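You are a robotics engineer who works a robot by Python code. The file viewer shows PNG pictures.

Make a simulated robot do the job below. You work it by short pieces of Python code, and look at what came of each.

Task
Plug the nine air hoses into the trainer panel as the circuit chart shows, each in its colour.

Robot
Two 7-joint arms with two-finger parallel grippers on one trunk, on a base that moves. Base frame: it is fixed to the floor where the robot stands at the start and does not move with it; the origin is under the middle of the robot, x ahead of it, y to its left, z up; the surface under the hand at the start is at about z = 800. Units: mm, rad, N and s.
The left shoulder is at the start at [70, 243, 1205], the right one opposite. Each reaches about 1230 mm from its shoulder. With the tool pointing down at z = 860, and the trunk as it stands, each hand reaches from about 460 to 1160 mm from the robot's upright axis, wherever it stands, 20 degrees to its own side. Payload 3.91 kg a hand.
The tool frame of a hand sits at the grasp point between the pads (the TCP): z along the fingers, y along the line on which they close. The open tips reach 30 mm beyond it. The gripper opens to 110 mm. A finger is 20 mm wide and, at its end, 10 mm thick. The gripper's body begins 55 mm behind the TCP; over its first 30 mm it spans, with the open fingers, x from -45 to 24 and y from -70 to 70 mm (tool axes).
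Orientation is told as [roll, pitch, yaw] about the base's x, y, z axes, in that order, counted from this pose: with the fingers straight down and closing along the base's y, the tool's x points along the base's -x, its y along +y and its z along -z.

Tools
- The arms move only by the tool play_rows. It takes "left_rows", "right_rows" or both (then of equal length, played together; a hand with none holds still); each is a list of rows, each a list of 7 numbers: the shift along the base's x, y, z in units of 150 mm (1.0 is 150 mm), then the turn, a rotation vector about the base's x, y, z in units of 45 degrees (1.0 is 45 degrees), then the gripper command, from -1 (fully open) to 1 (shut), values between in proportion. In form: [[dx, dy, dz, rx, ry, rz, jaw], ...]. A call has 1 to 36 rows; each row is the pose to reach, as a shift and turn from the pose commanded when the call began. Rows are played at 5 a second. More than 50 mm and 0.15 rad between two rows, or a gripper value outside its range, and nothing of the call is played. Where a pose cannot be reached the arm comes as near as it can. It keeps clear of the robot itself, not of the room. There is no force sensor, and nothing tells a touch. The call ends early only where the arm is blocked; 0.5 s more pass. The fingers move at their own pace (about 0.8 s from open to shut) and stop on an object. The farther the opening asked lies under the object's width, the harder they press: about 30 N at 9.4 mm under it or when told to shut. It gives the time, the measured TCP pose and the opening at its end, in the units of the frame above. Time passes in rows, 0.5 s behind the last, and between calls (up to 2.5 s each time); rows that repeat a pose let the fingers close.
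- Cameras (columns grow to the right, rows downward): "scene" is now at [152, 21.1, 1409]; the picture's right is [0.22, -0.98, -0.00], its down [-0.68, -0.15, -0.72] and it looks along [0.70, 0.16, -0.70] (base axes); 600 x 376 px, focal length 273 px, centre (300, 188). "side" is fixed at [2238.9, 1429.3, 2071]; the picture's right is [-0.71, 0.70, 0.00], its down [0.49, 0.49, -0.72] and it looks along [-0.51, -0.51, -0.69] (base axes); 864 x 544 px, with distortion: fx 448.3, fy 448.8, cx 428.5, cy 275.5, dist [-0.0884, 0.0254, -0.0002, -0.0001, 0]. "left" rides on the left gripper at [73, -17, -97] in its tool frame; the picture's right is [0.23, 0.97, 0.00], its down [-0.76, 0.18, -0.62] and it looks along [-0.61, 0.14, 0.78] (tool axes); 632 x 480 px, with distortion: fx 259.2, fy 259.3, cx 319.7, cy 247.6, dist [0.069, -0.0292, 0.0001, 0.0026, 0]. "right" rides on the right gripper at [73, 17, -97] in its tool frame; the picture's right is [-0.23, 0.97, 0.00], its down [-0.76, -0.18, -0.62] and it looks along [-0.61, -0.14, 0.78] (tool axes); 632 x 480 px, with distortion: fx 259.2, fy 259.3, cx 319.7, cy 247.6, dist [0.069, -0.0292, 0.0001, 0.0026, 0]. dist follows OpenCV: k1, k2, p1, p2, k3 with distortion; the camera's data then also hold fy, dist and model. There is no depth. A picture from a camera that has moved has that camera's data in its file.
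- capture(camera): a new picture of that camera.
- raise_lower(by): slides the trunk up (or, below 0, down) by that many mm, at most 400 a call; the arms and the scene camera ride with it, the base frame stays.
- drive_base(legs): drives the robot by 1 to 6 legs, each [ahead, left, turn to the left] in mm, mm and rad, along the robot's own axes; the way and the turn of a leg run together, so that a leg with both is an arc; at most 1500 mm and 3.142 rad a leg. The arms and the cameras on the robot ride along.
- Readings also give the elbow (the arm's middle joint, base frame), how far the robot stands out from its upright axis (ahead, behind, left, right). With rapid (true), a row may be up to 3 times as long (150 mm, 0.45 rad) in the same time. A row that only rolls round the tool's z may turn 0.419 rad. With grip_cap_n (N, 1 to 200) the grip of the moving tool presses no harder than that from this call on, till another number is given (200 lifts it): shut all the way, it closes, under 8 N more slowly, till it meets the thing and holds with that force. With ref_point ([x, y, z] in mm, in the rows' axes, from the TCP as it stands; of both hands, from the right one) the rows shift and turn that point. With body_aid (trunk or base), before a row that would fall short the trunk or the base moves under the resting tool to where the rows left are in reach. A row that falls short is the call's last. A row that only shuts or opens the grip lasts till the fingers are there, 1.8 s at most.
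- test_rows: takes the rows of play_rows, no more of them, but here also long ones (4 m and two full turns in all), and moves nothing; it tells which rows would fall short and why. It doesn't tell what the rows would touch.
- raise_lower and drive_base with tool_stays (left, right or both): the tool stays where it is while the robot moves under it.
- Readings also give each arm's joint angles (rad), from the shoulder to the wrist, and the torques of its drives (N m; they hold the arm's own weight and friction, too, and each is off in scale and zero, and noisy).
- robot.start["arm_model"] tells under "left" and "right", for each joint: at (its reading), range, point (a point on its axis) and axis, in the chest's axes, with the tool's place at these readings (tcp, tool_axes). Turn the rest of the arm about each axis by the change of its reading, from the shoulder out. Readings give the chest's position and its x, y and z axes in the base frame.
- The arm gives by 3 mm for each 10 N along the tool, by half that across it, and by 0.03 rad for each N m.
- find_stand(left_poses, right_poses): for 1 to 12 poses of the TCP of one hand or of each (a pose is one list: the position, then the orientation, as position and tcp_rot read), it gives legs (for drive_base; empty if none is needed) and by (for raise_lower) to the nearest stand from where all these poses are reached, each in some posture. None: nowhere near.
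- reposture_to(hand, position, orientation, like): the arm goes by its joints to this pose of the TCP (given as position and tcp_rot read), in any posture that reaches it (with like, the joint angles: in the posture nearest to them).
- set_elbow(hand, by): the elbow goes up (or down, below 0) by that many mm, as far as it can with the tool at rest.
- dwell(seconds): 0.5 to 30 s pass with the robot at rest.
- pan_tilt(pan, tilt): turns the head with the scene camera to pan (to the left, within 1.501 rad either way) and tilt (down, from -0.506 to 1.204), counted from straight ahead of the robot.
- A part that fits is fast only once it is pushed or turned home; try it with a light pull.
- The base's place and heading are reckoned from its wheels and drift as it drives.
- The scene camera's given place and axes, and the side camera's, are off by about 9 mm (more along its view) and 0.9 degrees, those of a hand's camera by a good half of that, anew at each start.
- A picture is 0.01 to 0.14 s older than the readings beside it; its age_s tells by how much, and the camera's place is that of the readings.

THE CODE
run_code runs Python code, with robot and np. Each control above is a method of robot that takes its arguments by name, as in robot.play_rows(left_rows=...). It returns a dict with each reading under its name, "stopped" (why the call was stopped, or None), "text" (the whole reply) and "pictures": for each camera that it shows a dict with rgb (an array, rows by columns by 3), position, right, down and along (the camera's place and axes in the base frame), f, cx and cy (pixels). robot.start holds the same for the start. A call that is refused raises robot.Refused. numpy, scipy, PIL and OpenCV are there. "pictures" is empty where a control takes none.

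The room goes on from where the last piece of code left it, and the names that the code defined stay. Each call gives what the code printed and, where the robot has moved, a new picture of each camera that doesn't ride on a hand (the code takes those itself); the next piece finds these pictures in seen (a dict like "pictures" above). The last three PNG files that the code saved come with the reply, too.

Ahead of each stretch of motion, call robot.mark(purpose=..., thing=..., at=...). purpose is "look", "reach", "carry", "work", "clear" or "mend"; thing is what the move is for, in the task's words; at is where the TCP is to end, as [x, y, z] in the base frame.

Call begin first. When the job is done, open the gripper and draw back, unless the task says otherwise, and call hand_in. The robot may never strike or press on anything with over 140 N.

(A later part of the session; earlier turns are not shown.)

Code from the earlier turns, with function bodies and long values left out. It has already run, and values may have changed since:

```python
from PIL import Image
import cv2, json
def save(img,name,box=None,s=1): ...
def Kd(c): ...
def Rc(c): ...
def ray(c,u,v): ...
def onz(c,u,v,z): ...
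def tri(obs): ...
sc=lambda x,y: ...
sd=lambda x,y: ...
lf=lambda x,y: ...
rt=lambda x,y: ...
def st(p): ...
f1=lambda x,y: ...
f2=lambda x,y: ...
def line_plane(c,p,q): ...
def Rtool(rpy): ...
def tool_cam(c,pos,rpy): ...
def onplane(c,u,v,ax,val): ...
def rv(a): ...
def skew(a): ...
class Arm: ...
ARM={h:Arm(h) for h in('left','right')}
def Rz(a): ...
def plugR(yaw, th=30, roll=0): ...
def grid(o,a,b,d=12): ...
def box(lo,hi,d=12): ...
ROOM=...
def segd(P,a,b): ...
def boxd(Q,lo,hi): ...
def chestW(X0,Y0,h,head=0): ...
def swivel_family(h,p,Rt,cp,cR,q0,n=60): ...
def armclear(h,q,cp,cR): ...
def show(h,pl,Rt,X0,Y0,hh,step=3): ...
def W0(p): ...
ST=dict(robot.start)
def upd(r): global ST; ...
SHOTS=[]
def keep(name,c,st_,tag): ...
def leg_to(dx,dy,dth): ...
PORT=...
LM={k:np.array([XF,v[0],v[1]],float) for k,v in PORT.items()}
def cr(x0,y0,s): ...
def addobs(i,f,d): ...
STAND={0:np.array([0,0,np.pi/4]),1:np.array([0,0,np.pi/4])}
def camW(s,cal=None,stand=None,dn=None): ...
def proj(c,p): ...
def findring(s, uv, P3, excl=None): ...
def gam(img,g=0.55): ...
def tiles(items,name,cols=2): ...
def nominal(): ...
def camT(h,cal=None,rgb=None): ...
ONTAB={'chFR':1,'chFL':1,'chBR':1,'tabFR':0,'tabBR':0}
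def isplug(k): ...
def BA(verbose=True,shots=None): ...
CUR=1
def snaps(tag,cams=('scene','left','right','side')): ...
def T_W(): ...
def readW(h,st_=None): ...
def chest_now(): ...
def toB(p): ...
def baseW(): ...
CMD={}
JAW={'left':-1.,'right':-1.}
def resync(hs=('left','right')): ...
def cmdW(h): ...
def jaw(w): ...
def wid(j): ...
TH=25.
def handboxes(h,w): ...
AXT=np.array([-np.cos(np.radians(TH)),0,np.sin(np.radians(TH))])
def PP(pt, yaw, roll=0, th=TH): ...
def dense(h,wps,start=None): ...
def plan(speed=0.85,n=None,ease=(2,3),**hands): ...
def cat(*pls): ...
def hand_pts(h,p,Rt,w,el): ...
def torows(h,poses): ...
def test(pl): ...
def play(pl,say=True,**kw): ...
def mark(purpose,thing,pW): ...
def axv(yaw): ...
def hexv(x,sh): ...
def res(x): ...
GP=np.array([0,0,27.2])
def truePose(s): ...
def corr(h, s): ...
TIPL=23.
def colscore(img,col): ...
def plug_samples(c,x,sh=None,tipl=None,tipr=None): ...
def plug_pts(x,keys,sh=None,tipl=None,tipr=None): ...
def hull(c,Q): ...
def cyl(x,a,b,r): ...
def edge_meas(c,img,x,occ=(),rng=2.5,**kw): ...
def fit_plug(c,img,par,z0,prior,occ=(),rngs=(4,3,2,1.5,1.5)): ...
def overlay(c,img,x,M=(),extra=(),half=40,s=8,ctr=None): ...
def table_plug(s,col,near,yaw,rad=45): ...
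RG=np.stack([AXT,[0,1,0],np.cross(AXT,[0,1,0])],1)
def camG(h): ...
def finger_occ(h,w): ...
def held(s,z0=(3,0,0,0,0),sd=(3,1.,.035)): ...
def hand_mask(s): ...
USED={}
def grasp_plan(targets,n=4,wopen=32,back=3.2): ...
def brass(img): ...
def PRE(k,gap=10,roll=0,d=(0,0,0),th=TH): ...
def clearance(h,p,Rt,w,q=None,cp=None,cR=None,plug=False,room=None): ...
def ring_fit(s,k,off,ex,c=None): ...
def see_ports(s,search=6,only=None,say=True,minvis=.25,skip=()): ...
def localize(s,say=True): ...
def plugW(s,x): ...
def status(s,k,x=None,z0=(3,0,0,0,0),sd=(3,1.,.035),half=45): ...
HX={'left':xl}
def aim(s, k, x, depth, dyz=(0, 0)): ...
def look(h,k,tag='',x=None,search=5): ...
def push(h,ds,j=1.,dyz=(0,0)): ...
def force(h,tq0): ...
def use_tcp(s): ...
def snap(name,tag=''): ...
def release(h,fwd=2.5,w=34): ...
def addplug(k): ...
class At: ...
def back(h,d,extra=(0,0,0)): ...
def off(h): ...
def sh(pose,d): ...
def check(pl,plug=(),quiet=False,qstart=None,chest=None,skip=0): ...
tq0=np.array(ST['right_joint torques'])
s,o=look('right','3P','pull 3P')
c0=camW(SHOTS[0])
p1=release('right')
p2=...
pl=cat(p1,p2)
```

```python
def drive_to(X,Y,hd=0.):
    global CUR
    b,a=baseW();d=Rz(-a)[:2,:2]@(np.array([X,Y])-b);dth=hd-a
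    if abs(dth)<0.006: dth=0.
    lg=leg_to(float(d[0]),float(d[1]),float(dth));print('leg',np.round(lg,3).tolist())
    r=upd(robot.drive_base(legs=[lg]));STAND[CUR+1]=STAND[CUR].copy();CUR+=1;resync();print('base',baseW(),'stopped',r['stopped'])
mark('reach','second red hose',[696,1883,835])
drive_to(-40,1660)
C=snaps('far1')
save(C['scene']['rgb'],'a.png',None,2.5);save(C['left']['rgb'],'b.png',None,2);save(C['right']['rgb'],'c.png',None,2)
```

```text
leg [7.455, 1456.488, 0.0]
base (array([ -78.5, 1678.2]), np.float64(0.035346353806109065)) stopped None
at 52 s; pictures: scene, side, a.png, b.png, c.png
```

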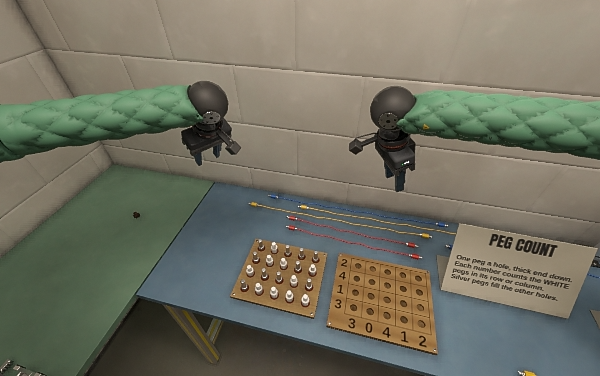

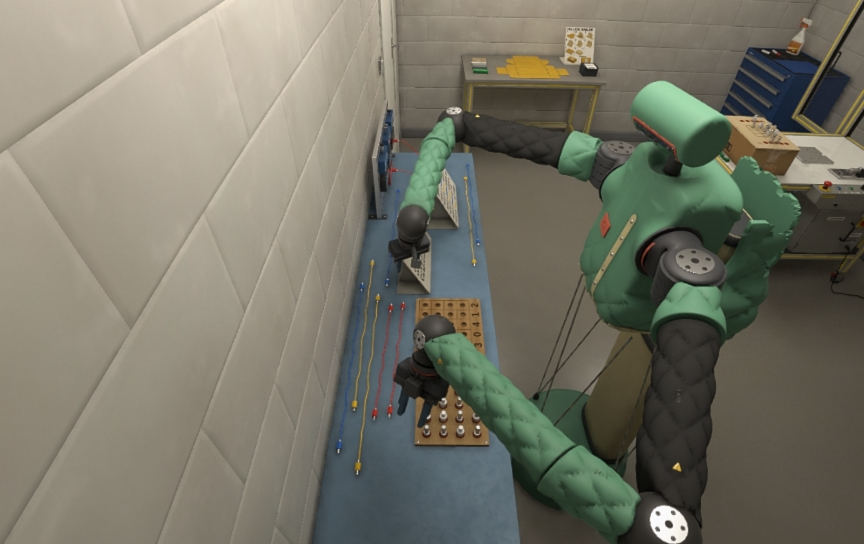

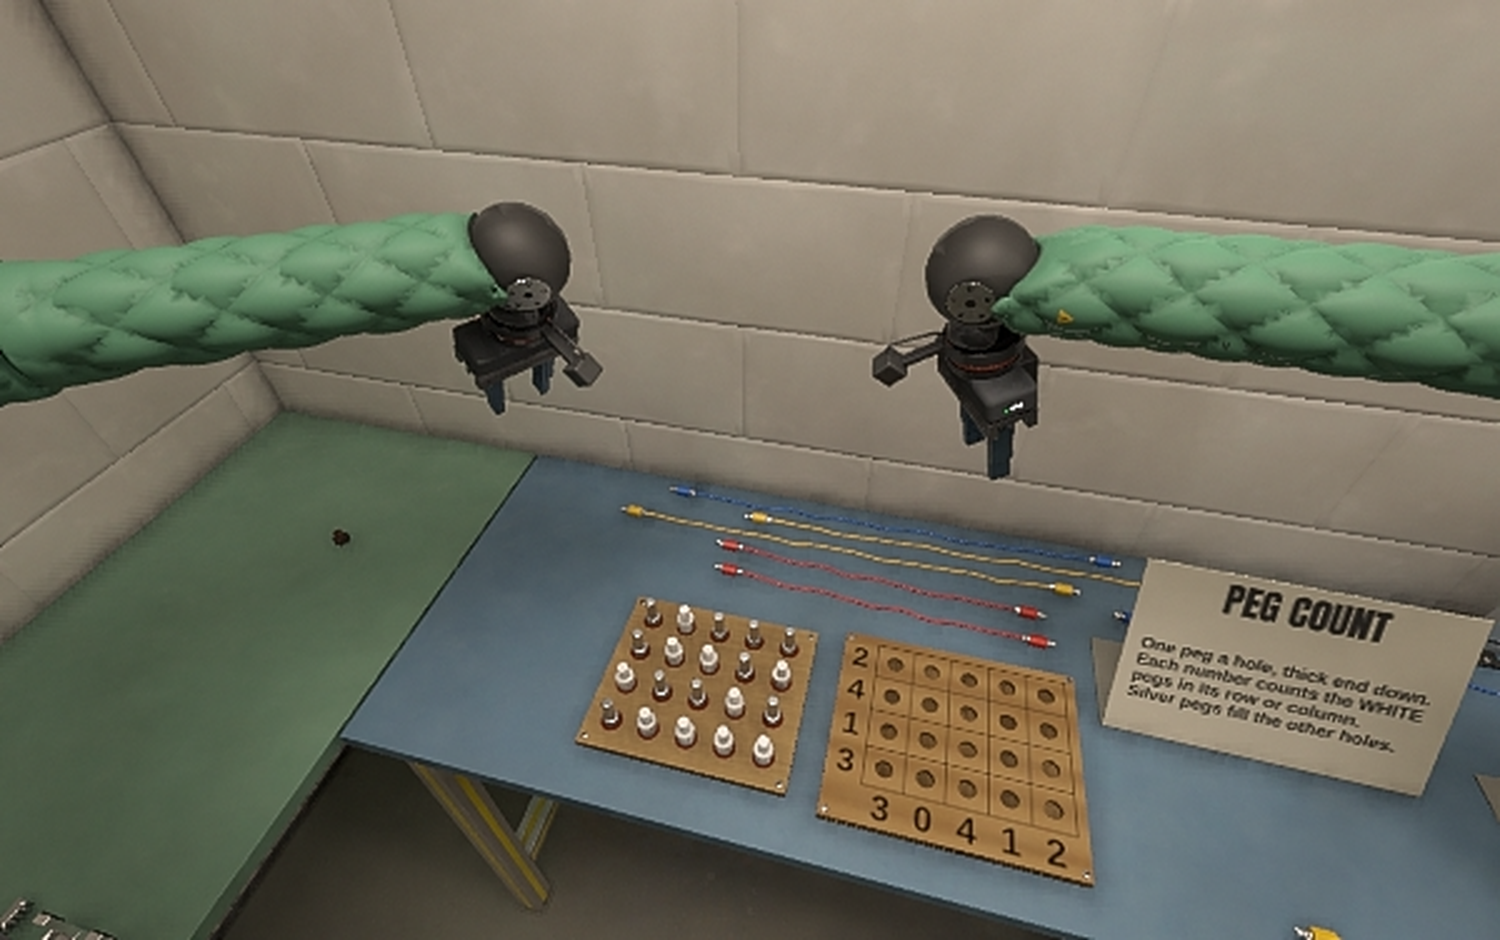

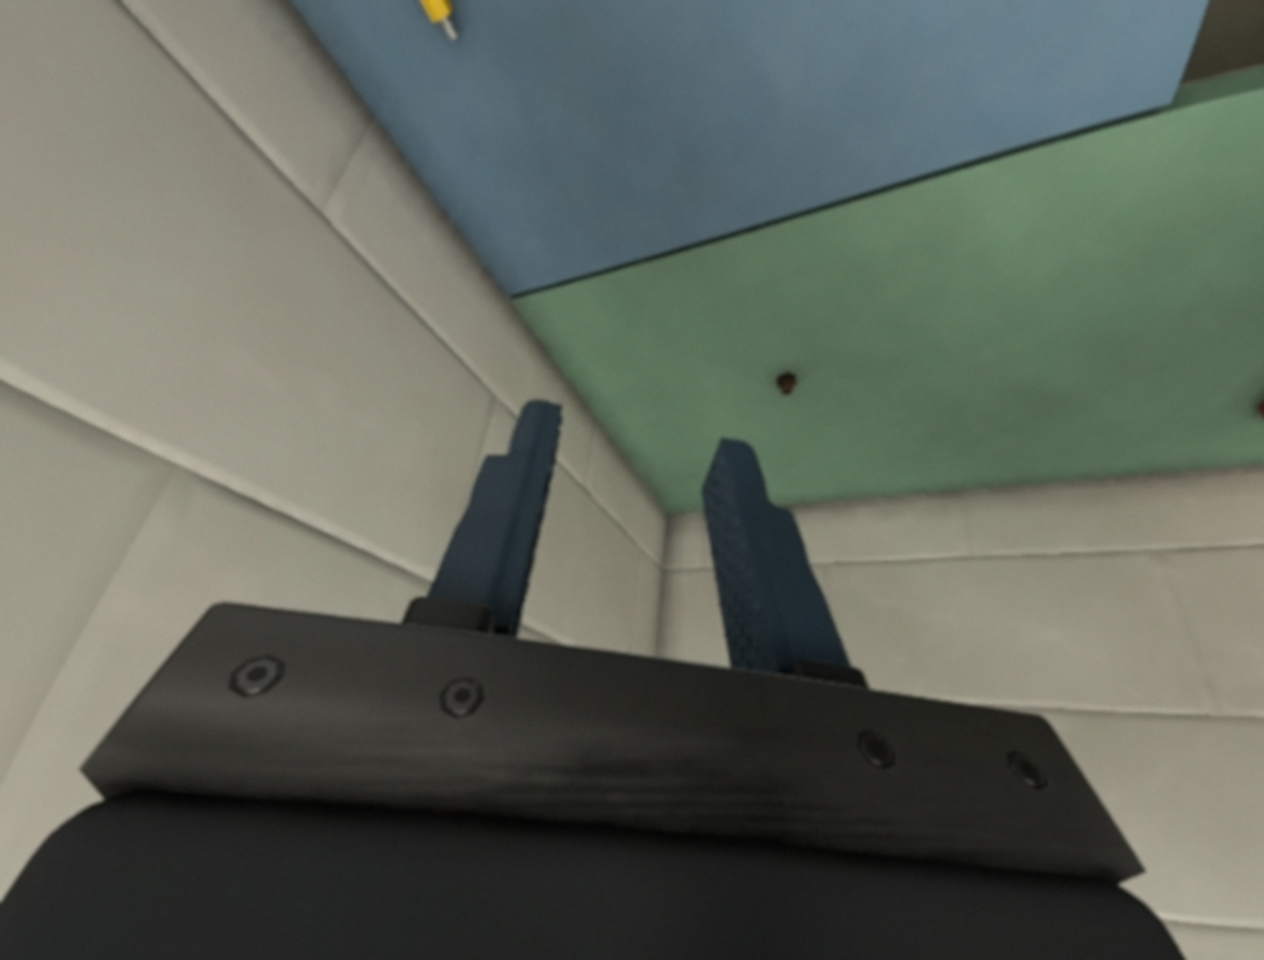

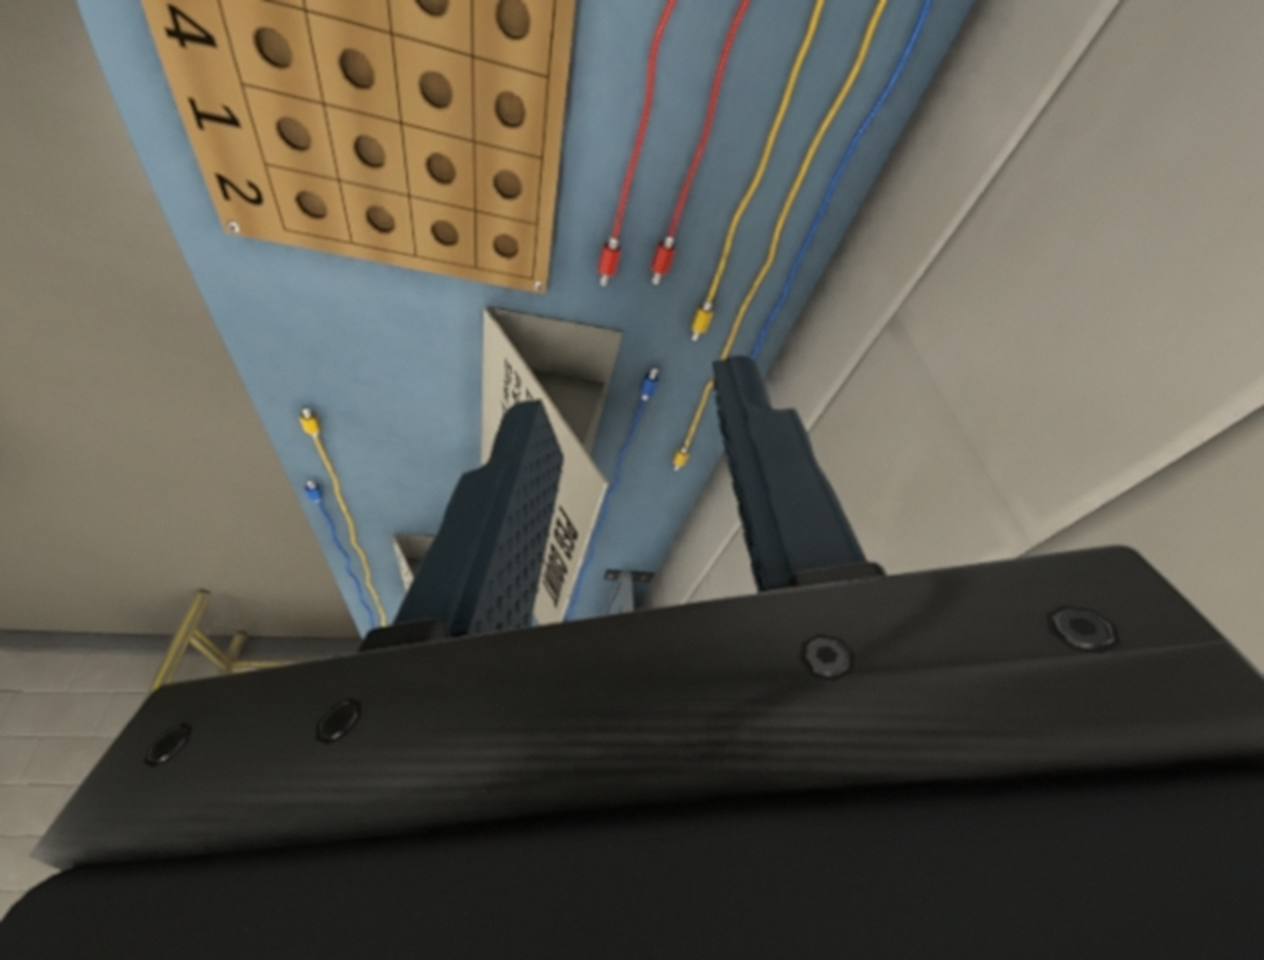

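```python
def ob(s,f,d,w=.6):
    o=s.setdefault('obs',{})
    for k,v in d.items():
        o[k]=(*f(*v),w)
        if k not in LM: LM[k]=onz(camW(s),*o[k][:2],808 if not k.startswith('tab') else 801)
ob(SHOTS[3],cr(300,90,3.5),{'redBR':(361,756),'redBL':(315,1122),'redAR':(318,763),'redAL':(262,1133),'yelAL':(190,1102),'yelBL':(203,1320),'bluFL':(136,1247),'blu2L':(306,672),'pegFL':(456,712),'pegBL':(339,712),'scr1':(407,941),'scr2':(642,944),'scr3':(419,990),'scr4':(633,991),'scr5':(412,1233),'scr6':(652,1233)})
ob(C['scene'],cr(0,0,2.5),{'redBR':(1037,641),'redBL':(727,569),'redAR':(1028,611),'redAL':(729,545),'yelBR':(1064,589),'yelBL':(634,511),'yelAL':(760,517),'bluFL':(683,491),'bluFR':(1102,562),'pegTL':(1150,560),'pegTR':(1494,619),'pegFL':(1104,723),'pegBL':(1091,638),'pegFR':(1421,796),
 'scr1':(852,638),'scr2':(826,809),'scr3':(812,636),'scr4':(780,786),'scr5':(643,602),'scr6':(585,736),'scr7':(1087,876),'scr8':(1069,680),'tabFL':(342,737),'tabBL':(538,457),'yelL':(1323,936),'knob':(341,537)})
ob(C['right'],cr(0,0,2),{'redBR':(609,262),'redAR':(663,261),'yelBR':(702,321),'yelAR':(681,459),'blu2L':(650,385),'yelL':(309,422),'bluL':(313,492),'pegTL':(607,483),'pegFL':(486,308),'pegBL':(624,332),'scr7':(234,228),'scr8':(538,286),'footL':(613,576),'chFL':(393,535)})
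ob(C['left'],cr(0,0,2),{'tabBL':(512,295),'tabFL':(1172,103),'knob':(787,383)})
ONTAB.update(tabBL=0,tabFL=0,pegFL=1,pegFR=1,pegBL=1)
C['left']['obs']['yelBL']=(*cr(0,0,2)(434,6),1.5)
BA()
print(baseW())
for k in LM:
    if k not in PORT: print(k,LM[k],end='; ')
```

```text
rms 0.48 pad [ 9.3 26.7] table [802.2] [0.6]
scene [ -3.9   0.2 -12. ] [0.9, 0.01, 0.45] sd [1.4 1.4 0.9] [0.09, 0.09, 0.07]
left [ 0.9 -4.3 -3.9] [0.49, 0.19, 0.15] sd [0.2 0.4 0.4] [0.05, 0.06, 0.04]
right [2.3 2.  5.9] [-0.48, -0.08, -0.09] sd [0.2 0.4 0.4] [0.08, 0.08, 0.05]
side [-1.4  1.9 -1. ] [0.04, 0.12, -0.41] sd [4.7 4.5 4.1] [0.13, 0.14, 0.16]
stand 0 [-1.8 -1.7] 45.06
stand 1 [ 4.4 -3.6] 46.31
stand 2 [  7.3 -16.9] 46.0
scene start dn [ 0.4  0.6 -0.3] [-0.6 -0.6 -0.2] med 0.09 worst pegTL 1.4
right start dn [-0.3 -0.2  0.4] [ 0.1 -1.   0.5] med 0.15 worst chFR 1.2
left start dn [0.1 0.  0.1] [-0.1 -1.1  0.6] med 0.27 worst chFR 0.5
side start dn [ 0.  0. -0.] [-0.  0.  0.] med 0.22 worst chTL 1.4
scene stand1 dn [-0.4 -0.4  0. ] [-0.1 -0.2  0.8] med 0.09 worst pegTL 1.2
left stand1 dn [-0.3  0.6  0.4] [-0.1  0.  -0.5] med 0.12 worst yelBR 1.0
right stand1 dn [-0.3  0.2  0.1] [0.9 1.1 1.3] med 0.38 worst footR 0.6
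scene raised dn [ 0.1  0.2 -0.1] [-0.   0.1  0. ] med 0.05 worst 2B 0.1
left raised dn [-0.3  0.4  0.5] [0.7 0.1 0.6] med 0.07 worst 1P 0.2
right pre red R dn [-0.3 -0.2  0.8] [-1.2  0.7 -0.6] med 0.33 worst footR 0.6
scene pre red L dn [-0.   0.1 -0. ] [0.1 0.1 0. ] med 0.03 worst OPEN 0.1
left pre red L dn [ 0.3 -2.4 -0.1] [-1.6  2.   0.1] med 0.17 worst chFR 1.4
scene pre Z dn [ 0.   0.1 -0. ] [0.1 0.1 0.1] med 0.05 worst UP 0.1
left pre Z dn [ 0.3 -0.2 -0.2] [ 0.3 -0.   0.7] med 0.08 worst blu2R 0.4
right pre Z dn [-0.2 -0.2 -1. ] [-0.7  1.8 -0.5] med 0.06 worst footR 0.4
left in Z 3 dn [ 0.5 -0.2 -0.3] [ 0.2  0.2 -0.4] med 0.04 worst 2P 0.2
left in Z 7 dn [ 0.1  0.3 -0.4] [-1.   0.4 -0.4] med 0.05 worst 2P 0.1
left in Z 15 dn [-0.4  0.3 -0.2] [-0.2  0.2  0.2] med 0.04 worst 2P 0.0
left in Z 18 dn [-0.5  0.1 -0.3] [ 1.1 -1.1  1.3] med 0.11 worst 2P 0.1
left pull Z dn [-0.4  0.5 -0. ] [-0.7  1.7 -1.3] med 0.1 worst 2P 0.2
left pre 3P dn [ 0.9 -0.9  0.1] [-0.6 -1.3  0.3] med 0.09 worst X 0.2
right pre 3P dn [ 0.1 -0.1 -0.3] [ 0.9 -0.6 -1.6] med 0.07 worst 3P 0.1
right in 3P dn [ 0.9  0.2 -0.3] [ 0.1 -0.1  0.5] med 0.07 worst 3B 0.1
right in 3P dn [-0.2  0.1  0.1] [-0.1  0.1  0.2] med 0.03 worst 3A 0.0
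right home 3P dn [0.7 0.7 0.3] [ 0.9 -0.8  0.6] med 0.04 worst 3B 0.0
right pull 3P dn [-0.5 -0.3  0.3] [-0.3  0.  -0.5] med 0.04 worst 3B 0.1
scene far1 dn [-0.4 -0.1  0.4] [ 1.1 -0.3 -0.9] med 0.39 worst pegFL 0.8
left far1 dn [-0.  -0.2 -0. ] [-0.8  0.1 -0.2] med 0.23 worst yelBL 1.5
right far1 dn [ 0.1  0.2 -0.1] [1.1 0.  0.5] med 0.33 worst yelL 0.6
(array([ -67.2, 1664.9]), np.float64(0.030823395972294443))
footR [785.6 280.  807.7]; redR [638.2 453.1 808.5]; yelR [386.2 531.2 809.1]; bluR [366.1 396.7 808.8]; yelL [ 383.8 1190.1  809.2]; bluL [ 358.2 1056.9  809.1]; blu2R [734.6 657.4 809.2]; chFR [442.8 598.6 803.7]; chFL [438.5 958.  804.6]; chTR [ 593.5  599.2 1065.6]; chTL [ 589.   960.7 1062.9]; chBR [613.3 599.6 803.1]; pegTL [ 679.9 1367.3  991.8]; tabBR [865.3 236.5 802. ]; bluFR [ 839.6 1342.   808.9]; yelAR [ 811.7 1202.6  809.2]; yelBR [ 769.4 1404.6  810.1]; pegTR [ 673.9 1031.3  996.3]; tabFR [329.7 235.6 802.2]; footL [787.8 870.4 804.7]; redL [703.2 888.6 809.2]; redBR [ 671.  1443.6  809.2]; redBL [ 691.1 1886.8  809.3]; redAR [ 716.9 1453.9  809.3]; redAL [ 737.4 1897.5  809.2]; yelAL [ 805.5 1866.3  809.1]; yelBL [ 771.1 2068.6  809.3]; bluFL [ 834.3 2005.2  809.1]; blu2L [ 740.8 1316.   809.2]; pegFL [ 568.8 1371.8  803.5]; pegBL [ 699.5 1372.1  803. ]; scr1 [ 614.3 1690.2  811.7]; scr2 [ 385.7 1688.7  809.1]; scr3 [ 602.9 1744.8  811.4]; scr4 [ 398.2 1744.2  809.8]; scr5 [ 603.2 1989.3  809.9]; scr6 [ 399.9 1988.1  809.6]; pegFR [ 564.7 1029.8  803.2]; scr7 [ 384.3 1410.   813.2]; scr8 [ 613.5 1412.5  816.5]; tabFL [ 331.6 2284.1  802.1]; tabBL [ 859.8 2284.9  802.2]; knob [ 604.9 2488.1  813.2];
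at 52 s; pictures: none, as the robot has not moved
```

```python
ZP=809.;RP=7.
ROOM['peg']=np.vstack([grid([565,1029,803],[3,343,0],[112,0,191],10),grid([565,1029,803],[3,343,0],[133,0,0],12)])
ROOM['pegs']=np.vstack([box([390,1735,802],[612,1998,815],20),box([415,1755,802],[590,1980,865],15),box([375,1400,802],[624,1700,816],20)])
ROOM['chart']=np.vstack([grid([440,598,803],[0,363,0],[153,0,262],8),grid([440,598,803],[0,363,0],[173,0,0],8)])
def hover(h,name,yaw,dz=40,w=36,th=TH): return (*sh(PP(np.r_[LM[name][:2],807.3+dz]-axv(yaw)*3,yaw,0,th),-off(h)),jaw(w))
pl=plan(left=[hover('left','redBL',80,170,40,15),hover('left','redBL',87)],right=[(*PP([665,1480,1010],-84,0,18),jaw(40)),hover('right','redBR',-93)])
qs=check(pl);test(pl)
if check.min>15:
    mark('reach','second red hose, both plugs',pl['left'][-1][0]);play(pl)
    C=snaps('pre redB')
    xL,o1=table_plug(C['left'],'red',LM['redBL'],87,25);xR,o2=table_plug(C['right'],'red',LM['redBR'],-93,25)
    save(np.hstack([o1,o2]),'a.png');save(np.hstack([C['left']['rgb'],C['right']['rgb']]),'b.png')
```

```text
left 14 rows, step 37 0.062 ikerr 0.0 jmargin 0.31 (6, 3) q [1.14, 0.57, -1.65, 1.58, 0.96, -1.65, 2.59] elbow [ 419. 2184. 1203.] | pegs*:f1=57@13
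right 14 rows, step 30 0.068 ikerr 0.0 jmargin 0.32 (6, 0) q [1.28, 0.64, -1.85, 1.64, -2.02, 1.55, -0.34] elbow [ 455. 1145. 1261.] | pegs*:f2=31@13
arm-arm 125 @ 13 plug sep max 507 end 437
every row is in reach
left grip pt [ 691.1 1883.8  847.8] read-cmd [0.2 0.1 0.5] [-4.  3. -0.] w 36.7 q [1.141, 0.588, -1.637, 1.614, 0.956, -1.656, 2.602] elbow [ 411. 2191. 1204.]
right grip pt [ 672.2 1449.5  846.8] read-cmd [ 0.9  2.9 -0.5] [ 1. -2.  4.] w 35.9 q [1.278, 0.646, -1.845, 1.674, -2.035, 1.564, -0.328] elbow [ 452. 1139. 1264.]
left red plug at [ 690.2 1883.   809. ] yaw 87.9 roll 2 n 57 rms 0.4
right red plug at [ 670.8 1446.1  809. ] yaw -93.7 roll -3 n 60 rms 0.49
at 56 s; pictures: scene, side, a.png, b.png
```

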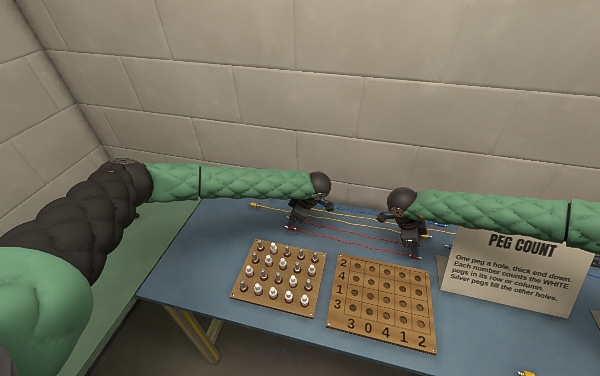

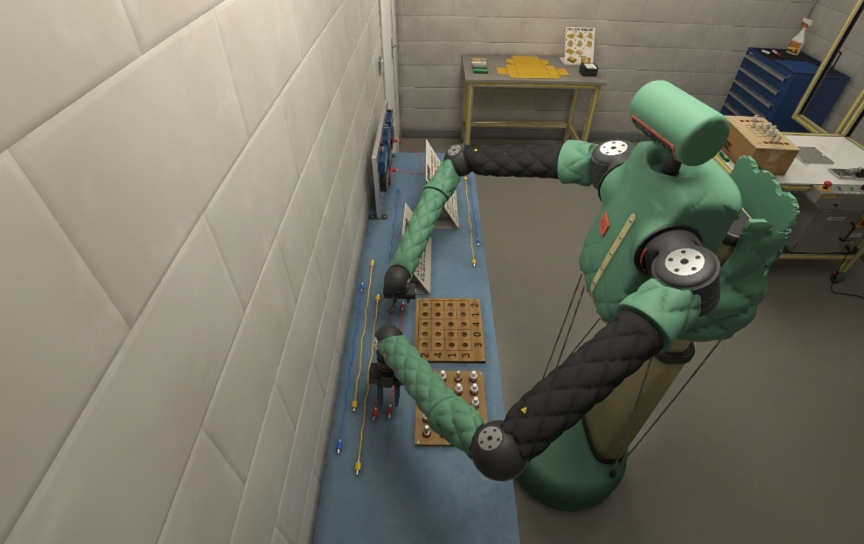

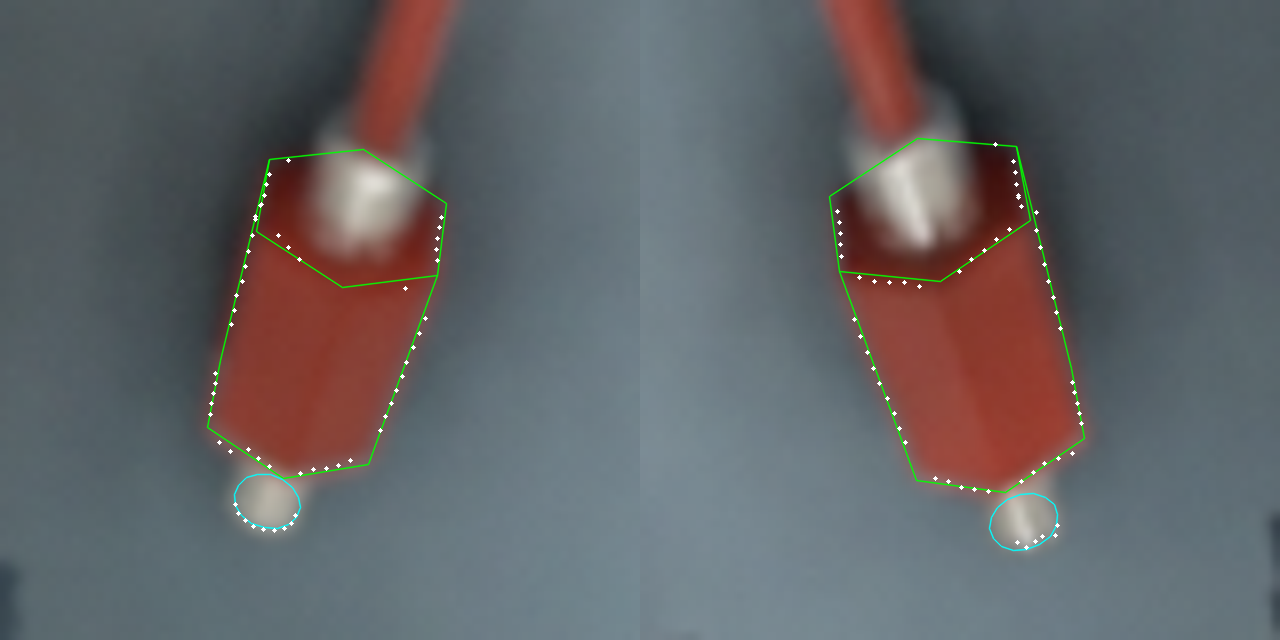

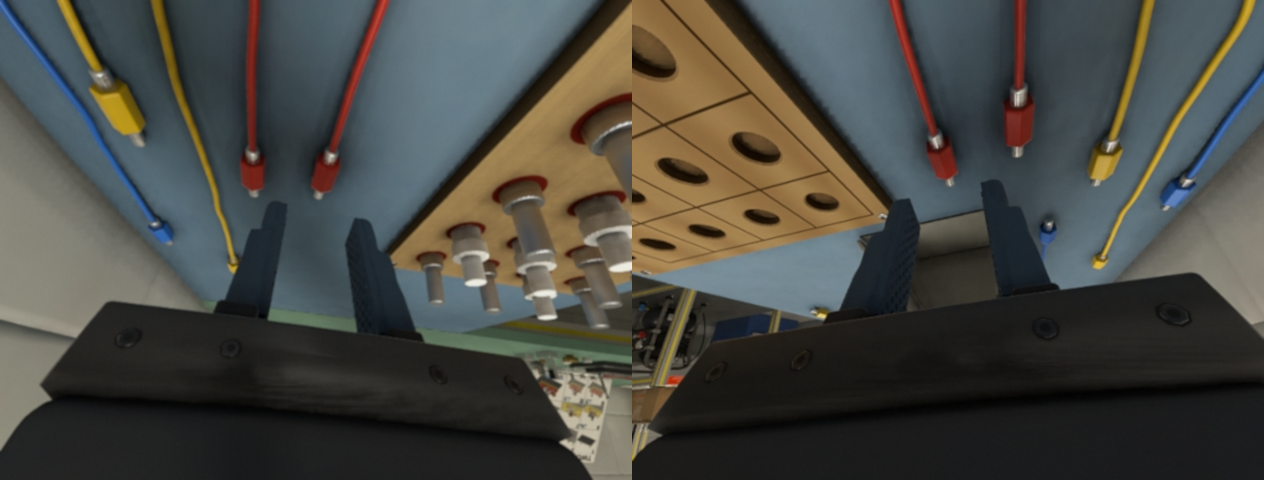

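```python
def bytag(cam,tag): return [t for t in SHOTS if t['cam']==cam and t['tag']==tag][-1]
def nodn(t): u=dict(t);u.pop('dn',None);return u
for h,a,b,xh_,yaw in(('right','pre red R','grip red R',[3,-.3,1.05],-99),('left','pre red L','grip red L',[2.2,.3,.9],84)):
    p,Rt=truePose(nodn(bytag(h,b)));ctr=p+Rt@GP+Rt@RG@xh_;print(h,'from grip',ctr)
    for ZP in(806,807.5,809): table_plug(nodn(bytag(h,a)),'red',ctr,yaw)
def free_z(s,x):
    c=camW(nodn(s));z,M,rms=fit_plug(c,s['rgb'],lambda z:np.array([z[0],z[1],z[4],z[2],0,z[3]]),[x[0],x[1],x[3],x[5],x[2]],lambda z:[z[3]/1.],rngs=(2,1.5,1.5,1.5));return z[[0,1,4]],round(rms,2)
ZP=808
for t,near,yaw in((bytag('right','pre red R'),[637,453],-99),(bytag('left','pre red L'),[637,399],84),(C['right'],LM['redBR'],-93),(C['left'],LM['redBL'],87)):
    x,_=table_plug(nodn(t),'red',near,yaw);print('   free z',free_z(t,x))
```

```text
right from grip [636.6 453.4 808.1]
right red plug at [637.8 451.3 806. ] yaw -99.4 roll 0 n 62 rms 0.48
right red plug at [638.3 452.9 807.5] yaw -99.5 roll -1 n 63 rms 0.41
right red plug at [638.8 454.5 809. ] yaw -99.7 roll -3 n 63 rms 0.4
left from grip [635.3 398.9 808.5]
left red plug at [638.2 403.  806. ] yaw 83.0 roll 3 n 62 rms 0.36
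left red plug at [638.2 401.6 807.5] yaw 83.2 roll 4 n 62 rms 0.32
left red plug at [638.2 400.2 809. ] yaw 83.4 roll 5 n 62 rms 0.35
right red plug at [638.5 453.4 808. ] yaw -99.6 roll -2 n 63 rms 0.4
   free z (array([638.4, 453.1, 807.7]), 0.41)
left red plug at [638.2 401.1 808. ] yaw 83.3 roll 4 n 62 rms 0.32
   free z (array([638.2, 402. , 807.1]), 0.32)
right red plug at [ 670.6 1445.1  808. ] yaw -93.4 roll -2 n 61 rms 0.45
   free z (array([ 669.8, 1441.4,  804.6]), 0.39)
left red plug at [ 690.1 1884.2  808. ] yaw 87.8 roll 1 n 59 rms 0.4
   free z (array([ 690.1, 1885. ,  807.4]), 0.42)
at 56 s; pictures: none, as the robot has not moved
```

```python
ZP=808.
def grasp_plan(targets,n=4,wopen=30,back={'left':4.,'right':3.4},z=807.3):
    tps={}
    for h,(x,s) in targets.items():
        yaw=np.degrees(x[3]);tps[h]=corr(h,s)(PP(np.array([x[0],x[1],z])-axv(yaw)*back[h],yaw))
    return cat(plan(n=n,ease=(1,2),**{h:[(*t,jaw(wopen))] for h,t in tps.items()}),{h:[(*t,jaw(wopen)),(*t,1.)] for h,t in tps.items()})
def after_grip(hs,tag):
    os_=[]
    for h in hs:
        s=snap(h,tag);GS[h]=s;p,Rt=readW(h);z0=808.2-(p+Rt@GP)[2]
        HX[h],o=held(s,z0=(3,z0,0,0,0),sd=(3,.35,.035));os_.append(o)
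    save(np.hstack(os_),'held.png')
GS={}
xL,o1=table_plug(C['left'],'red',LM['redBL'],87,25);xR,o2=table_plug(C['right'],'red',LM['redBR'],-93,25)
pl=grasp_plan({'left':(xL,C['left']),'right':(xR,C['right'])});check(pl);play(pl)
after_grip(ARM,'grip redB')
```

```text
left red plug at [ 690.1 1884.2  808. ] yaw 87.8 roll 1 n 59 rms 0.4
right red plug at [ 670.6 1445.1  808. ] yaw -93.4 roll -2 n 61 rms 0.45
left 6 rows, step 16 0.006 ikerr 0.0 jmargin 0.37 (6, 0) q [1.1, 0.55, -1.66, 1.53, 0.93, -1.61, 2.6] elbow [ 418. 2171. 1182.] | pegs:rail=45@3 pegs*:g1=46@3
right 6 rows, step 16 0.004 ikerr 0.0 jmargin 0.45 (6, 0) q [1.23, 0.62, -1.86, 1.6, -2.05, 1.52, -0.34] elbow [ 456. 1153. 1238.] | pegs*:g2=17@3 pegs:rail=57@3
arm-arm 123 @ 4 plug sep max 437 end 435
right grip pt [ 669.7 1446.8  806.5] read-cmd [-0.1  1.1 -1.2] [2. 3. 3.] w 14.6 q [1.236, 0.627, -1.855, 1.621, -2.054, 1.525, -0.328] elbow [ 451. 1149. 1242.]
left grip pt [ 690.7 1879.   807. ] read-cmd [ 1.  -1.3  0.2] [1. 3. 2.] w 14.3 q [1.108, 0.555, -1.66, 1.552, 0.929, -1.621, 2.621] elbow [ 415. 2172. 1187.]
left held: centre [6.34, 0.71, 1.35] yaw,pitch [-0.1  0.4] tip [29.34, 0.68, 1.5] n 37 rms 0.46
right held: centre [0.31, -0.29, 1.69] yaw,pitch [-0.  -1.5] tip [23.3, -0.3, 1.09] n 37 rms 0.58
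at 58 s; pictures: scene, side, held.png
```

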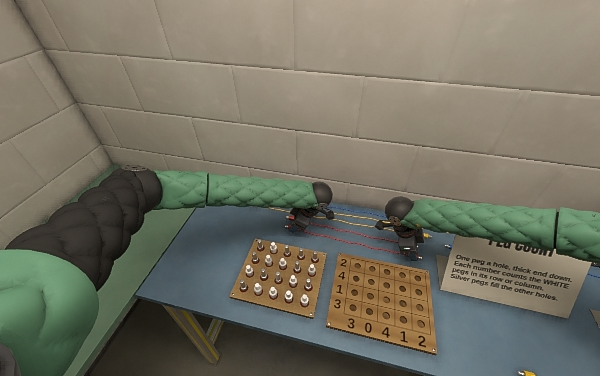

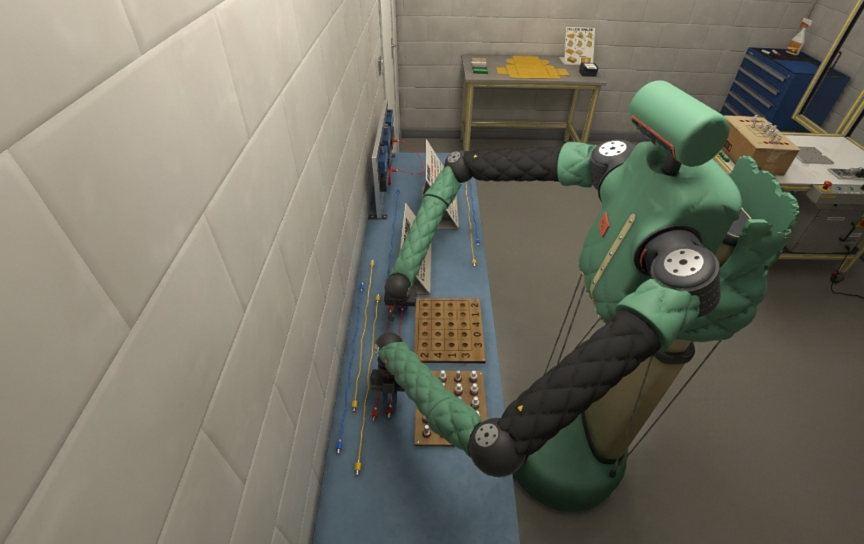

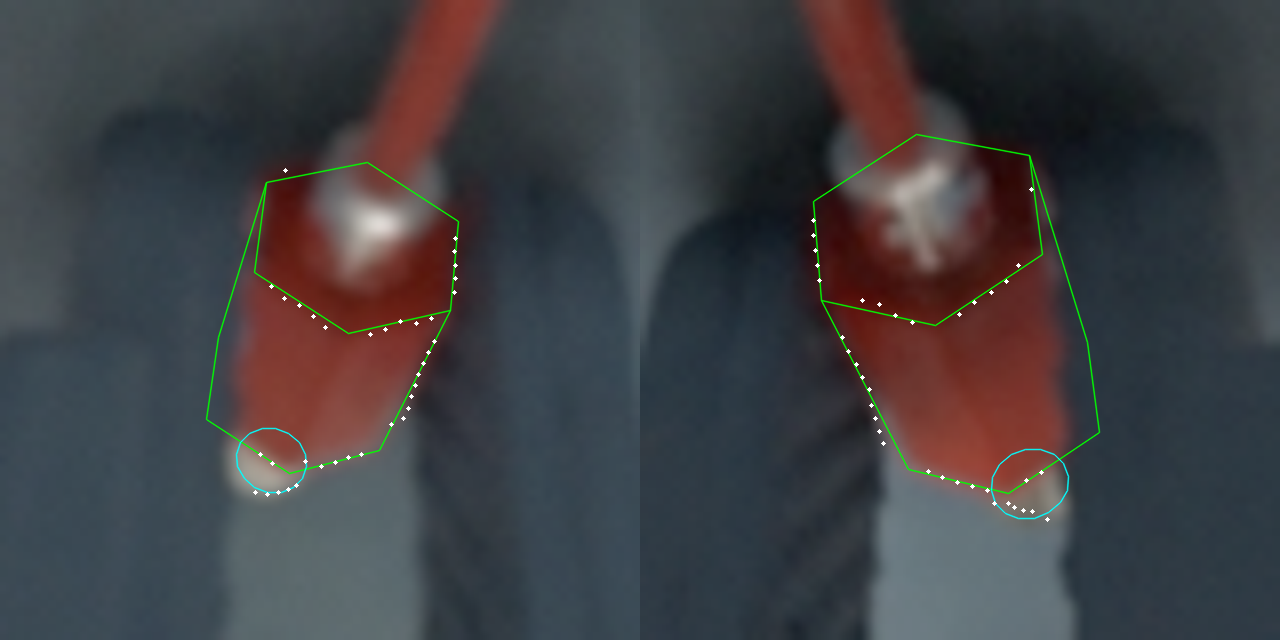

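```python
def draw_hand(t,h,box_,s=7):
    c=camW(t);Rw=Rz(STAND[t['stand']][2]);tt=np.r_[STAND[t['stand']][:2],0];p=Rw@t['st'][h+'_position']+tt;Rt=Rw@Rtool(t['st'][h+'_tcp_rot']);sy=-1 if h=='left' else 1
    im=np.array(Image.fromarray(gam(t['rgb'],.6)).crop(box_).resize(((box_[2]-box_[0])*s,(box_[3]-box_[1])*s),Image.BICUBIC));T=lambda Q:((proj(c,np.atleast_2d(Q)@Rt.T+p)+.5-box_[:2])*s).round().astype(np.int32)
    for n,(lo,hi) in handboxes(h,t['st'][h+'_gripper_width']).items():
        if n in('cam','brk'): continue
        V=np.array([[a,b,c_] for a in(lo[0],hi[0]) for b in(lo[1],hi[1]) for c_ in(lo[2],hi[2])]);cv2.polylines(im,[cv2.convexHull(T(V))],True,(0,255,0),1)
    for ctr,r in(([80,sy*19,-106],20),([0,0,-192],42),([50,sy*9,-125],14)):
        d=np.random.randn(300,3);d/=np.linalg.norm(d,axis=1)[:,None];cv2.polylines(im,[cv2.convexHull(T(ctr+r*d))],True,(255,255,0),1)
    return im
t=bytag('scene','far1');a=draw_hand(t,'left',(165,70,260,200));b=draw_hand(t,'right',(335,70,430,200));save(np.hstack([a,b]),'a.png')
t=bytag('scene','pre redB');a=draw_hand(t,'left',(275,160,350,245),9);b=draw_hand(t,'right',(365,180,440,265),9);save(np.hstack([a,b]),'b.png')
```

```text
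at 58 s; pictures: a.png, b.png
```

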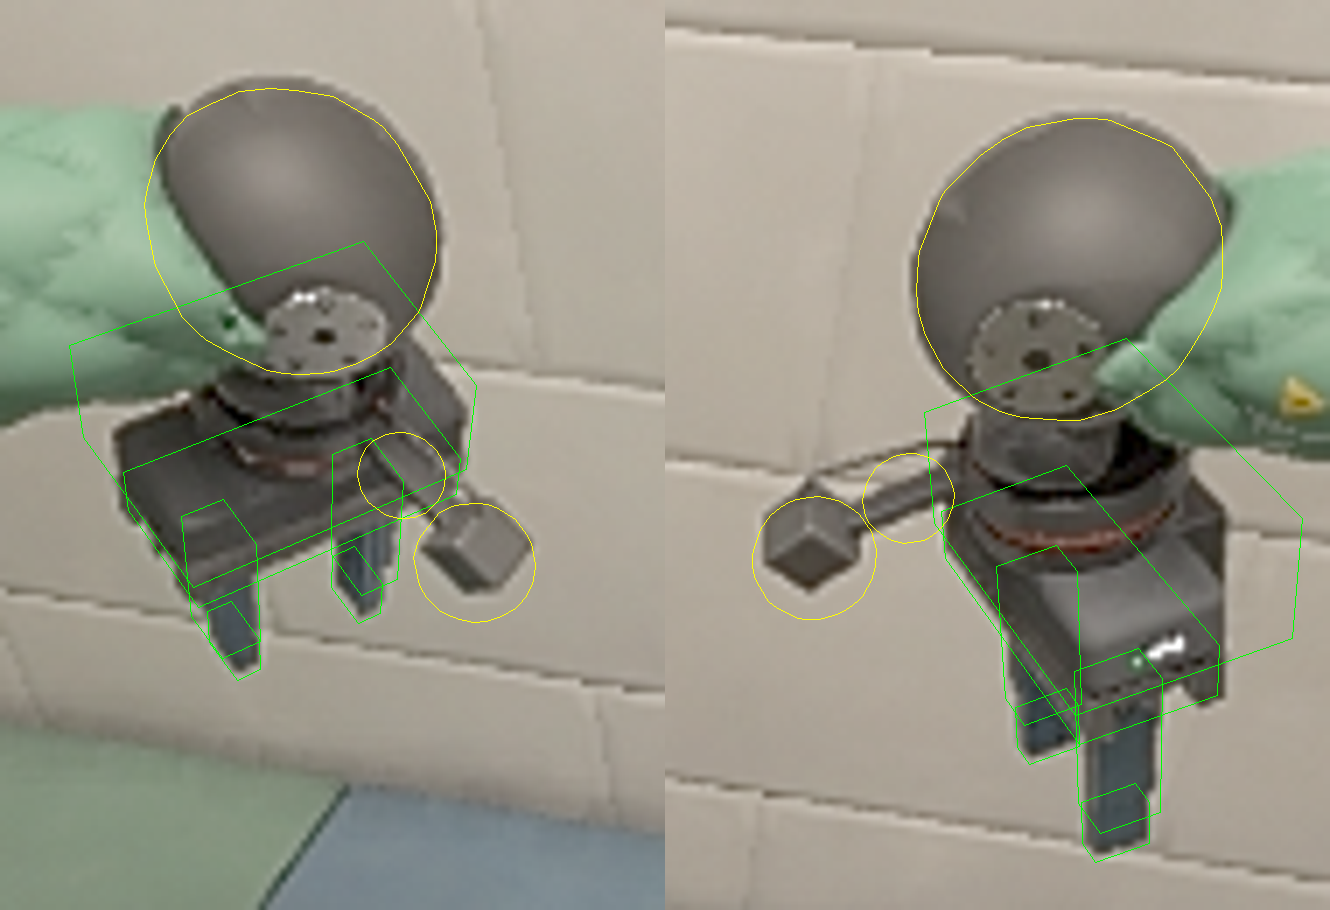

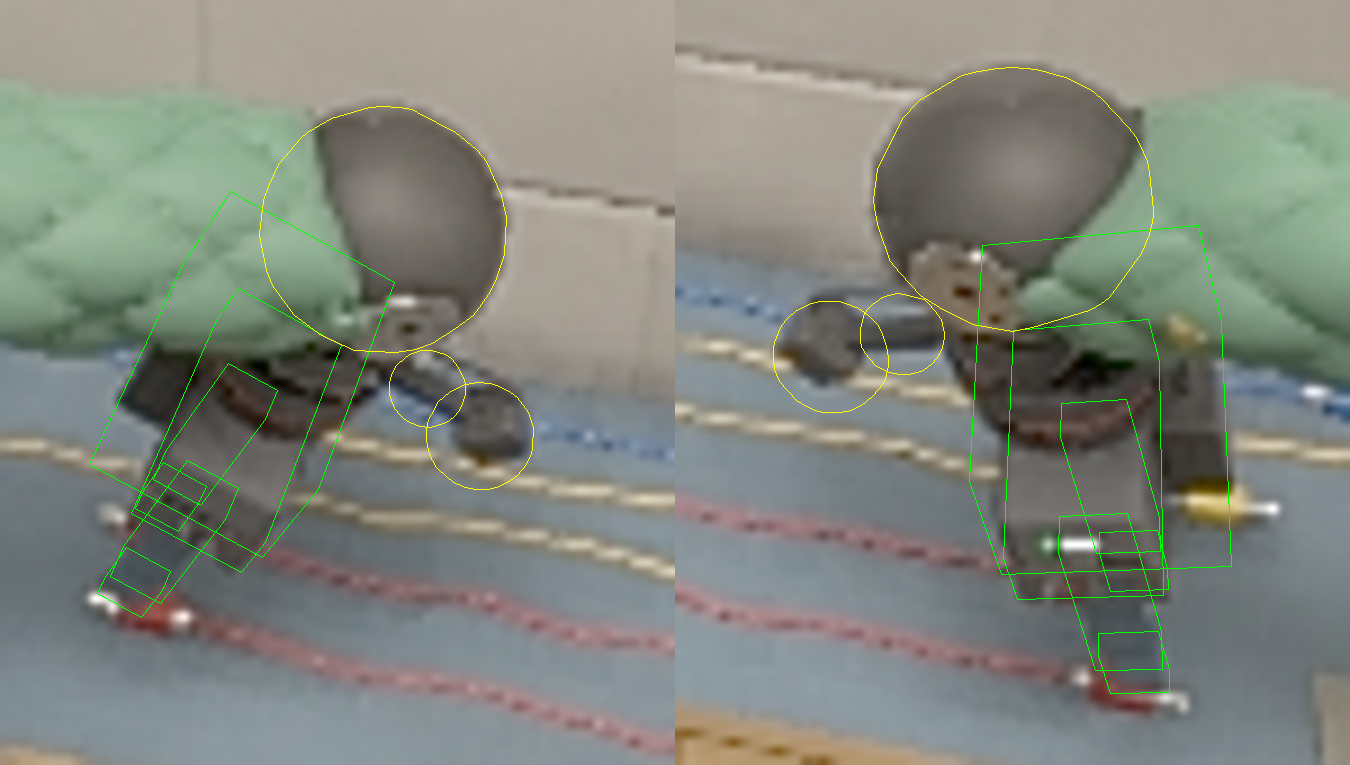

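```python
def handboxes(h,w):
    return {'f1':([-10,w/2,8],[10,w/2+10,29]),'f2':([-10,-w/2-10,8],[10,-w/2,29]),'g1':([-11,w/2,-57],[11,w/2+16,8]),'g2':([-11,-w/2-16,-57],[11,-w/2,8]),
    'body':([-23,-53,-112],[25,53,-56]),'bulge':([-45,-36,-112],[-20,36,-70])}
def clearance(h,p,Rt,w,q=None,cp=None,cR=None,plug=False,room=None):
    res={};room=ROOM if room is None else room;sy=-1 if h=='left' else 1
    B=handboxes(h,w);wr=p-Rt[:,2]*192;cam=np.array([79,sy*19,-107.])
    for k,G in room.items():
        G=G[np.linalg.norm(G-(p-Rt[:,2]*90),axis=1)<220]
        if len(G)==0: continue
        Q=(G-p)@Rt
        for n,(lo,hi) in B.items(): res[n+'-'+k]=boxd(Q,lo,hi).min()
        res['cam-'+k]=min(np.linalg.norm(Q-cam,axis=1).min()-18,segd(Q,cam,np.array([25,0,-138.])).min()-12)
        res['wrist-'+k]=min(np.linalg.norm(G-wr,axis=1).min()-43,segd(G,wr,p-Rt[:,2]*125).min()-34)
        if plug: res['plug-'+k]=min(segd(Q,GP+AXT*-15,GP+AXT*25).min()-4,segd(Q,GP+AXT*-8,GP+AXT*10).min()-8)
    for n,(lo,hi) in B.items():
        V=np.array([[a,b,c] for a in(lo[0],hi[0]) for b in(lo[1],hi[1]) for c in(lo[2],hi[2])])@Rt.T+p
        res[n+'-wall']=WALL-V[:,0].max()
        if n not in('f1','f2','g1','g2'): res[n+'-table']=V[:,2].min()-801
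    cw=p+Rt@cam;res['cam-wall']=WALL-cw[0]-18;res['cam-table']=cw[2]-801-18;res['wrist-wall']=WALL-wr[0]-43
    el=None
    if q is not None:
        P_=ARM[h].fk(q)[2]@cR.T+cp;el=P_[3];u=(el-wr)/np.linalg.norm(el-wr)
        for k,G in room.items(): res['fore-'+k]=min(segd(G,wr,wr+u*300).min()-43,segd(G,wr+u*300,el).min()-52)
        res['elbow-wall']=WALL-el[0]-60
    return res,el
WALL=870.
for yaw,th in((0,25),(0,10),(0,0),(25,25),(25,15),(45,25),(45,15),(60,20),(-30,20)):
    row=[]
    for z in(1060,1030,1000,980,960,942):
        best=max((min(clearance('left',*PP([X,790,z],yaw,0,th),15,plug=True)[0].values()),X) for X in range(690,746,5));row.append(f"{z}:{best[0]:.0f}@{best[1]}")
    print(yaw,th,' '.join(row))
```

```text
0 25 1060:52@690 1030:44@690 1000:21@690 980:11@690 960:3@740 942:7@735
0 10 1060:53@690 1030:53@690 1000:37@705 980:23@720 960:16@725 942:13@725
0 0 1060:46@690 1030:40@690 1000:37@690 980:34@690 960:22@700 942:17@705
25 25 1060:54@690 1030:36@690 1000:15@725 980:11@730 960:15@730 942:20@725
25 15 1060:55@690 1030:51@690 1000:32@710 980:20@715 960:17@720 942:19@720
45 25 1060:59@690 1030:44@705 1000:29@715 980:27@715 960:29@715 942:28@715
45 15 1060:48@690 1030:47@690 1000:33@695 980:30@700 960:28@705 942:28@705
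60 20 1060:44@690 1030:43@690 1000:30@695 980:29@700 960:28@700 942:26@700
-30 20 1060:55@690 1030:46@695 1000:21@725 980:11@735 960:11@735 942:14@730
at 58 s; pictures: none, as the robot has not moved
```

```python
def rel(pt,yaw,roll=0,th=TH):
    b,a=baseW();p=Rz(a)@np.array([pt[0],pt[1],0.])+[b[0],b[1],pt[2]];return PP(p,yaw+np.degrees(a),roll,th)
def PRE(k,h,gap=9,roll=0,d=(0,0,0),yaw=0,th=TH):
    x=HX[h];Rt=plugR(yaw,th,roll);tipT=GP+RG@(x[:3]+Rz(x[3])@rv([0,-x[4],0])@[TIPL,0,0])
    return LM[k]-[gap,0,0]+np.array(d,float)-Rt@tipT-OFF[h],Rt
OFF={'left':np.zeros(3),'right':np.zeros(3)}
class Stand:
    # pretend the robot has played pl and driven to (X,Y)
    def __init__(s,pl,qs,X,Y,hd=0): s.a=(pl,qs,X,Y,hd)
    def __enter__(s):
        pl,qs,X,Y,hd=s.a;s.c=dict(CMD);s.j=dict(JAW);s.st=dict(ST);b,a=baseW();Rd=Rz(hd-a);Rw,t=T_W();mv=lambda p:Rd@(p-np.r_[b,0])+[X,Y,0]
        cp,cR=chest_now()
        for h in ARM:
            p,Rt,j=pl[h][-1] if h in pl else (*cmdW(h),JAW[h]);CMD[h]=(Rw.T@(mv(p)-t),Rw.T@Rd@Rt);JAW[h]=j;ST[h+'_joint angles']=qs[h]
        ST['chest position']=Rw.T@(mv(cp)-t);ST['chest axes']=(Rw.T@Rd@cR).T;ST['robot x, y, heading']=[*(Rw.T@(np.array([X,Y,0])-t))[:2],hd-STAND[CUR][2]]
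    def __exit__(s,*a): CMD.update(s.c);JAW.update(s.j);ST.update(s.st)
def up(h,dz,dy=0,dx=0): p,Rt=cmdW(h);return p+[dx,dy,dz],Rt
lift=plan(left=[(*up('left',60,-8),1.),(*rel([745,180,1170],50),1.)],right=[(*up('right',60,8),1.),(*rel([745,-175,1170],-50),1.)])
qs=check(lift,plug=ARM,skip=2)
def desc(roll=28):
    return plan(left=[(*PP([708,795,1060],48),1.),(*PP([714,792,965],44),1.),(*PRE('1P','left',22,yaw=12,d=(0,6,2)),1.),(*PRE('1P','left',9),1.)],
     right=[(*PP([705,450,1070],-48),1.),(*PP([712,490,985],-42,8),1.),(*PP([722,590,890],-15,roll),1.),(*PRE('X','right',20,roll,d=(0,-3,3)),1.),(*PRE('X','right',9,roll),1.)])
for Y0 in(540,620,700):
    print('Y0',Y0)
    with Stand(lift,qs,-40,Y0): check(desc(),plug=ARM)
```

```text
left 13 rows, step 35 0.094 ikerr 0.0 jmargin 0.2 (6, 9) q [1.49, 0.73, -1.54, 1.99, 1.13, -1.8, 2.09] elbow [ 413. 2253. 1368.] | pegs:body=47@0
right 13 rows, step 37 0.108 ikerr 0.0 jmargin 0.31 (6, 7) q [1.65, 0.71, -1.74, 1.99, -1.92, 1.68, -0.99] elbow [ 458. 1113. 1431.] | 
arm-arm 69 @ 8 plug sep max 431 end 354
Y0 540
left 16 rows, step 37 0.107 ikerr 0.0 jmargin 0.22 (6, 0) q [1.33, 0.88, -1.78, 1.91, 0.84, -1.08, 1.26] elbow [ 390. 1175. 1306.] | chart:cam=2@12 panel*:plug=9@15 panel:body=30@6
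right 16 rows, step 39 0.115 ikerr 0.0 jmargin 0.28 (5, 11) q [1.33, 0.42, -1.98, 1.66, -2.47, 0.63, -1.26] elbow [ 522.  107. 1263.] | panel*:plug=4@15 chart:cam=9@7 panel:bulge=32@15 plugs:body=43@15 plugs*:f2=48@10
arm-arm 45 @ 7 plug sep max 354 end 175
Y0 620
left 15 rows, step 38 0.109 ikerr 0.0 jmargin 0.22 (6, 0) q [1.34, 0.75, -1.79, 1.89, 0.83, -1.15, 1.37] elbow [ 438. 1204. 1298.] | chart:cam=2@11 panel*:plug=9@14 panel:body=30@5
right 15 rows, step 40 0.117 ikerr 0.0 jmargin 0.28 (5, 10) q [1.33, 0.55, -1.99, 1.72, -2.45, 0.58, -1.34] elbow [ 495.  122. 1273.] | panel*:plug=4@14 chart:cam=8@6 panel:bulge=32@14 plugs:body=43@14 plugs*:f2=48@9
arm-arm 45 @ 6 plug sep max 354 end 175
Y0 700
left 16 rows, step 37 0.108 ikerr 0.0 jmargin 0.21 (6, 0) q [1.35, 0.62, -1.8, 1.86, 0.83, -1.2, 1.45] elbow [ 481. 1224. 1292.] | chart:cam=2@12 panel*:plug=9@15 panel:body=30@6
right 16 rows, step 39 0.115 ikerr 0.0 jmargin 0.3 (5, 11) q [1.34, 0.68, -2.0, 1.75, -2.41, 0.51, -1.44] elbow [ 461.  144. 1285.] | panel*:plug=4@15 chart:cam=9@7 panel:bulge=32@15 plugs:body=43@15 plugs*:f2=48@10
arm-arm 45 @ 7 plug sep max 357 end 175
at 58 s; pictures: none, as the robot has not moved
```

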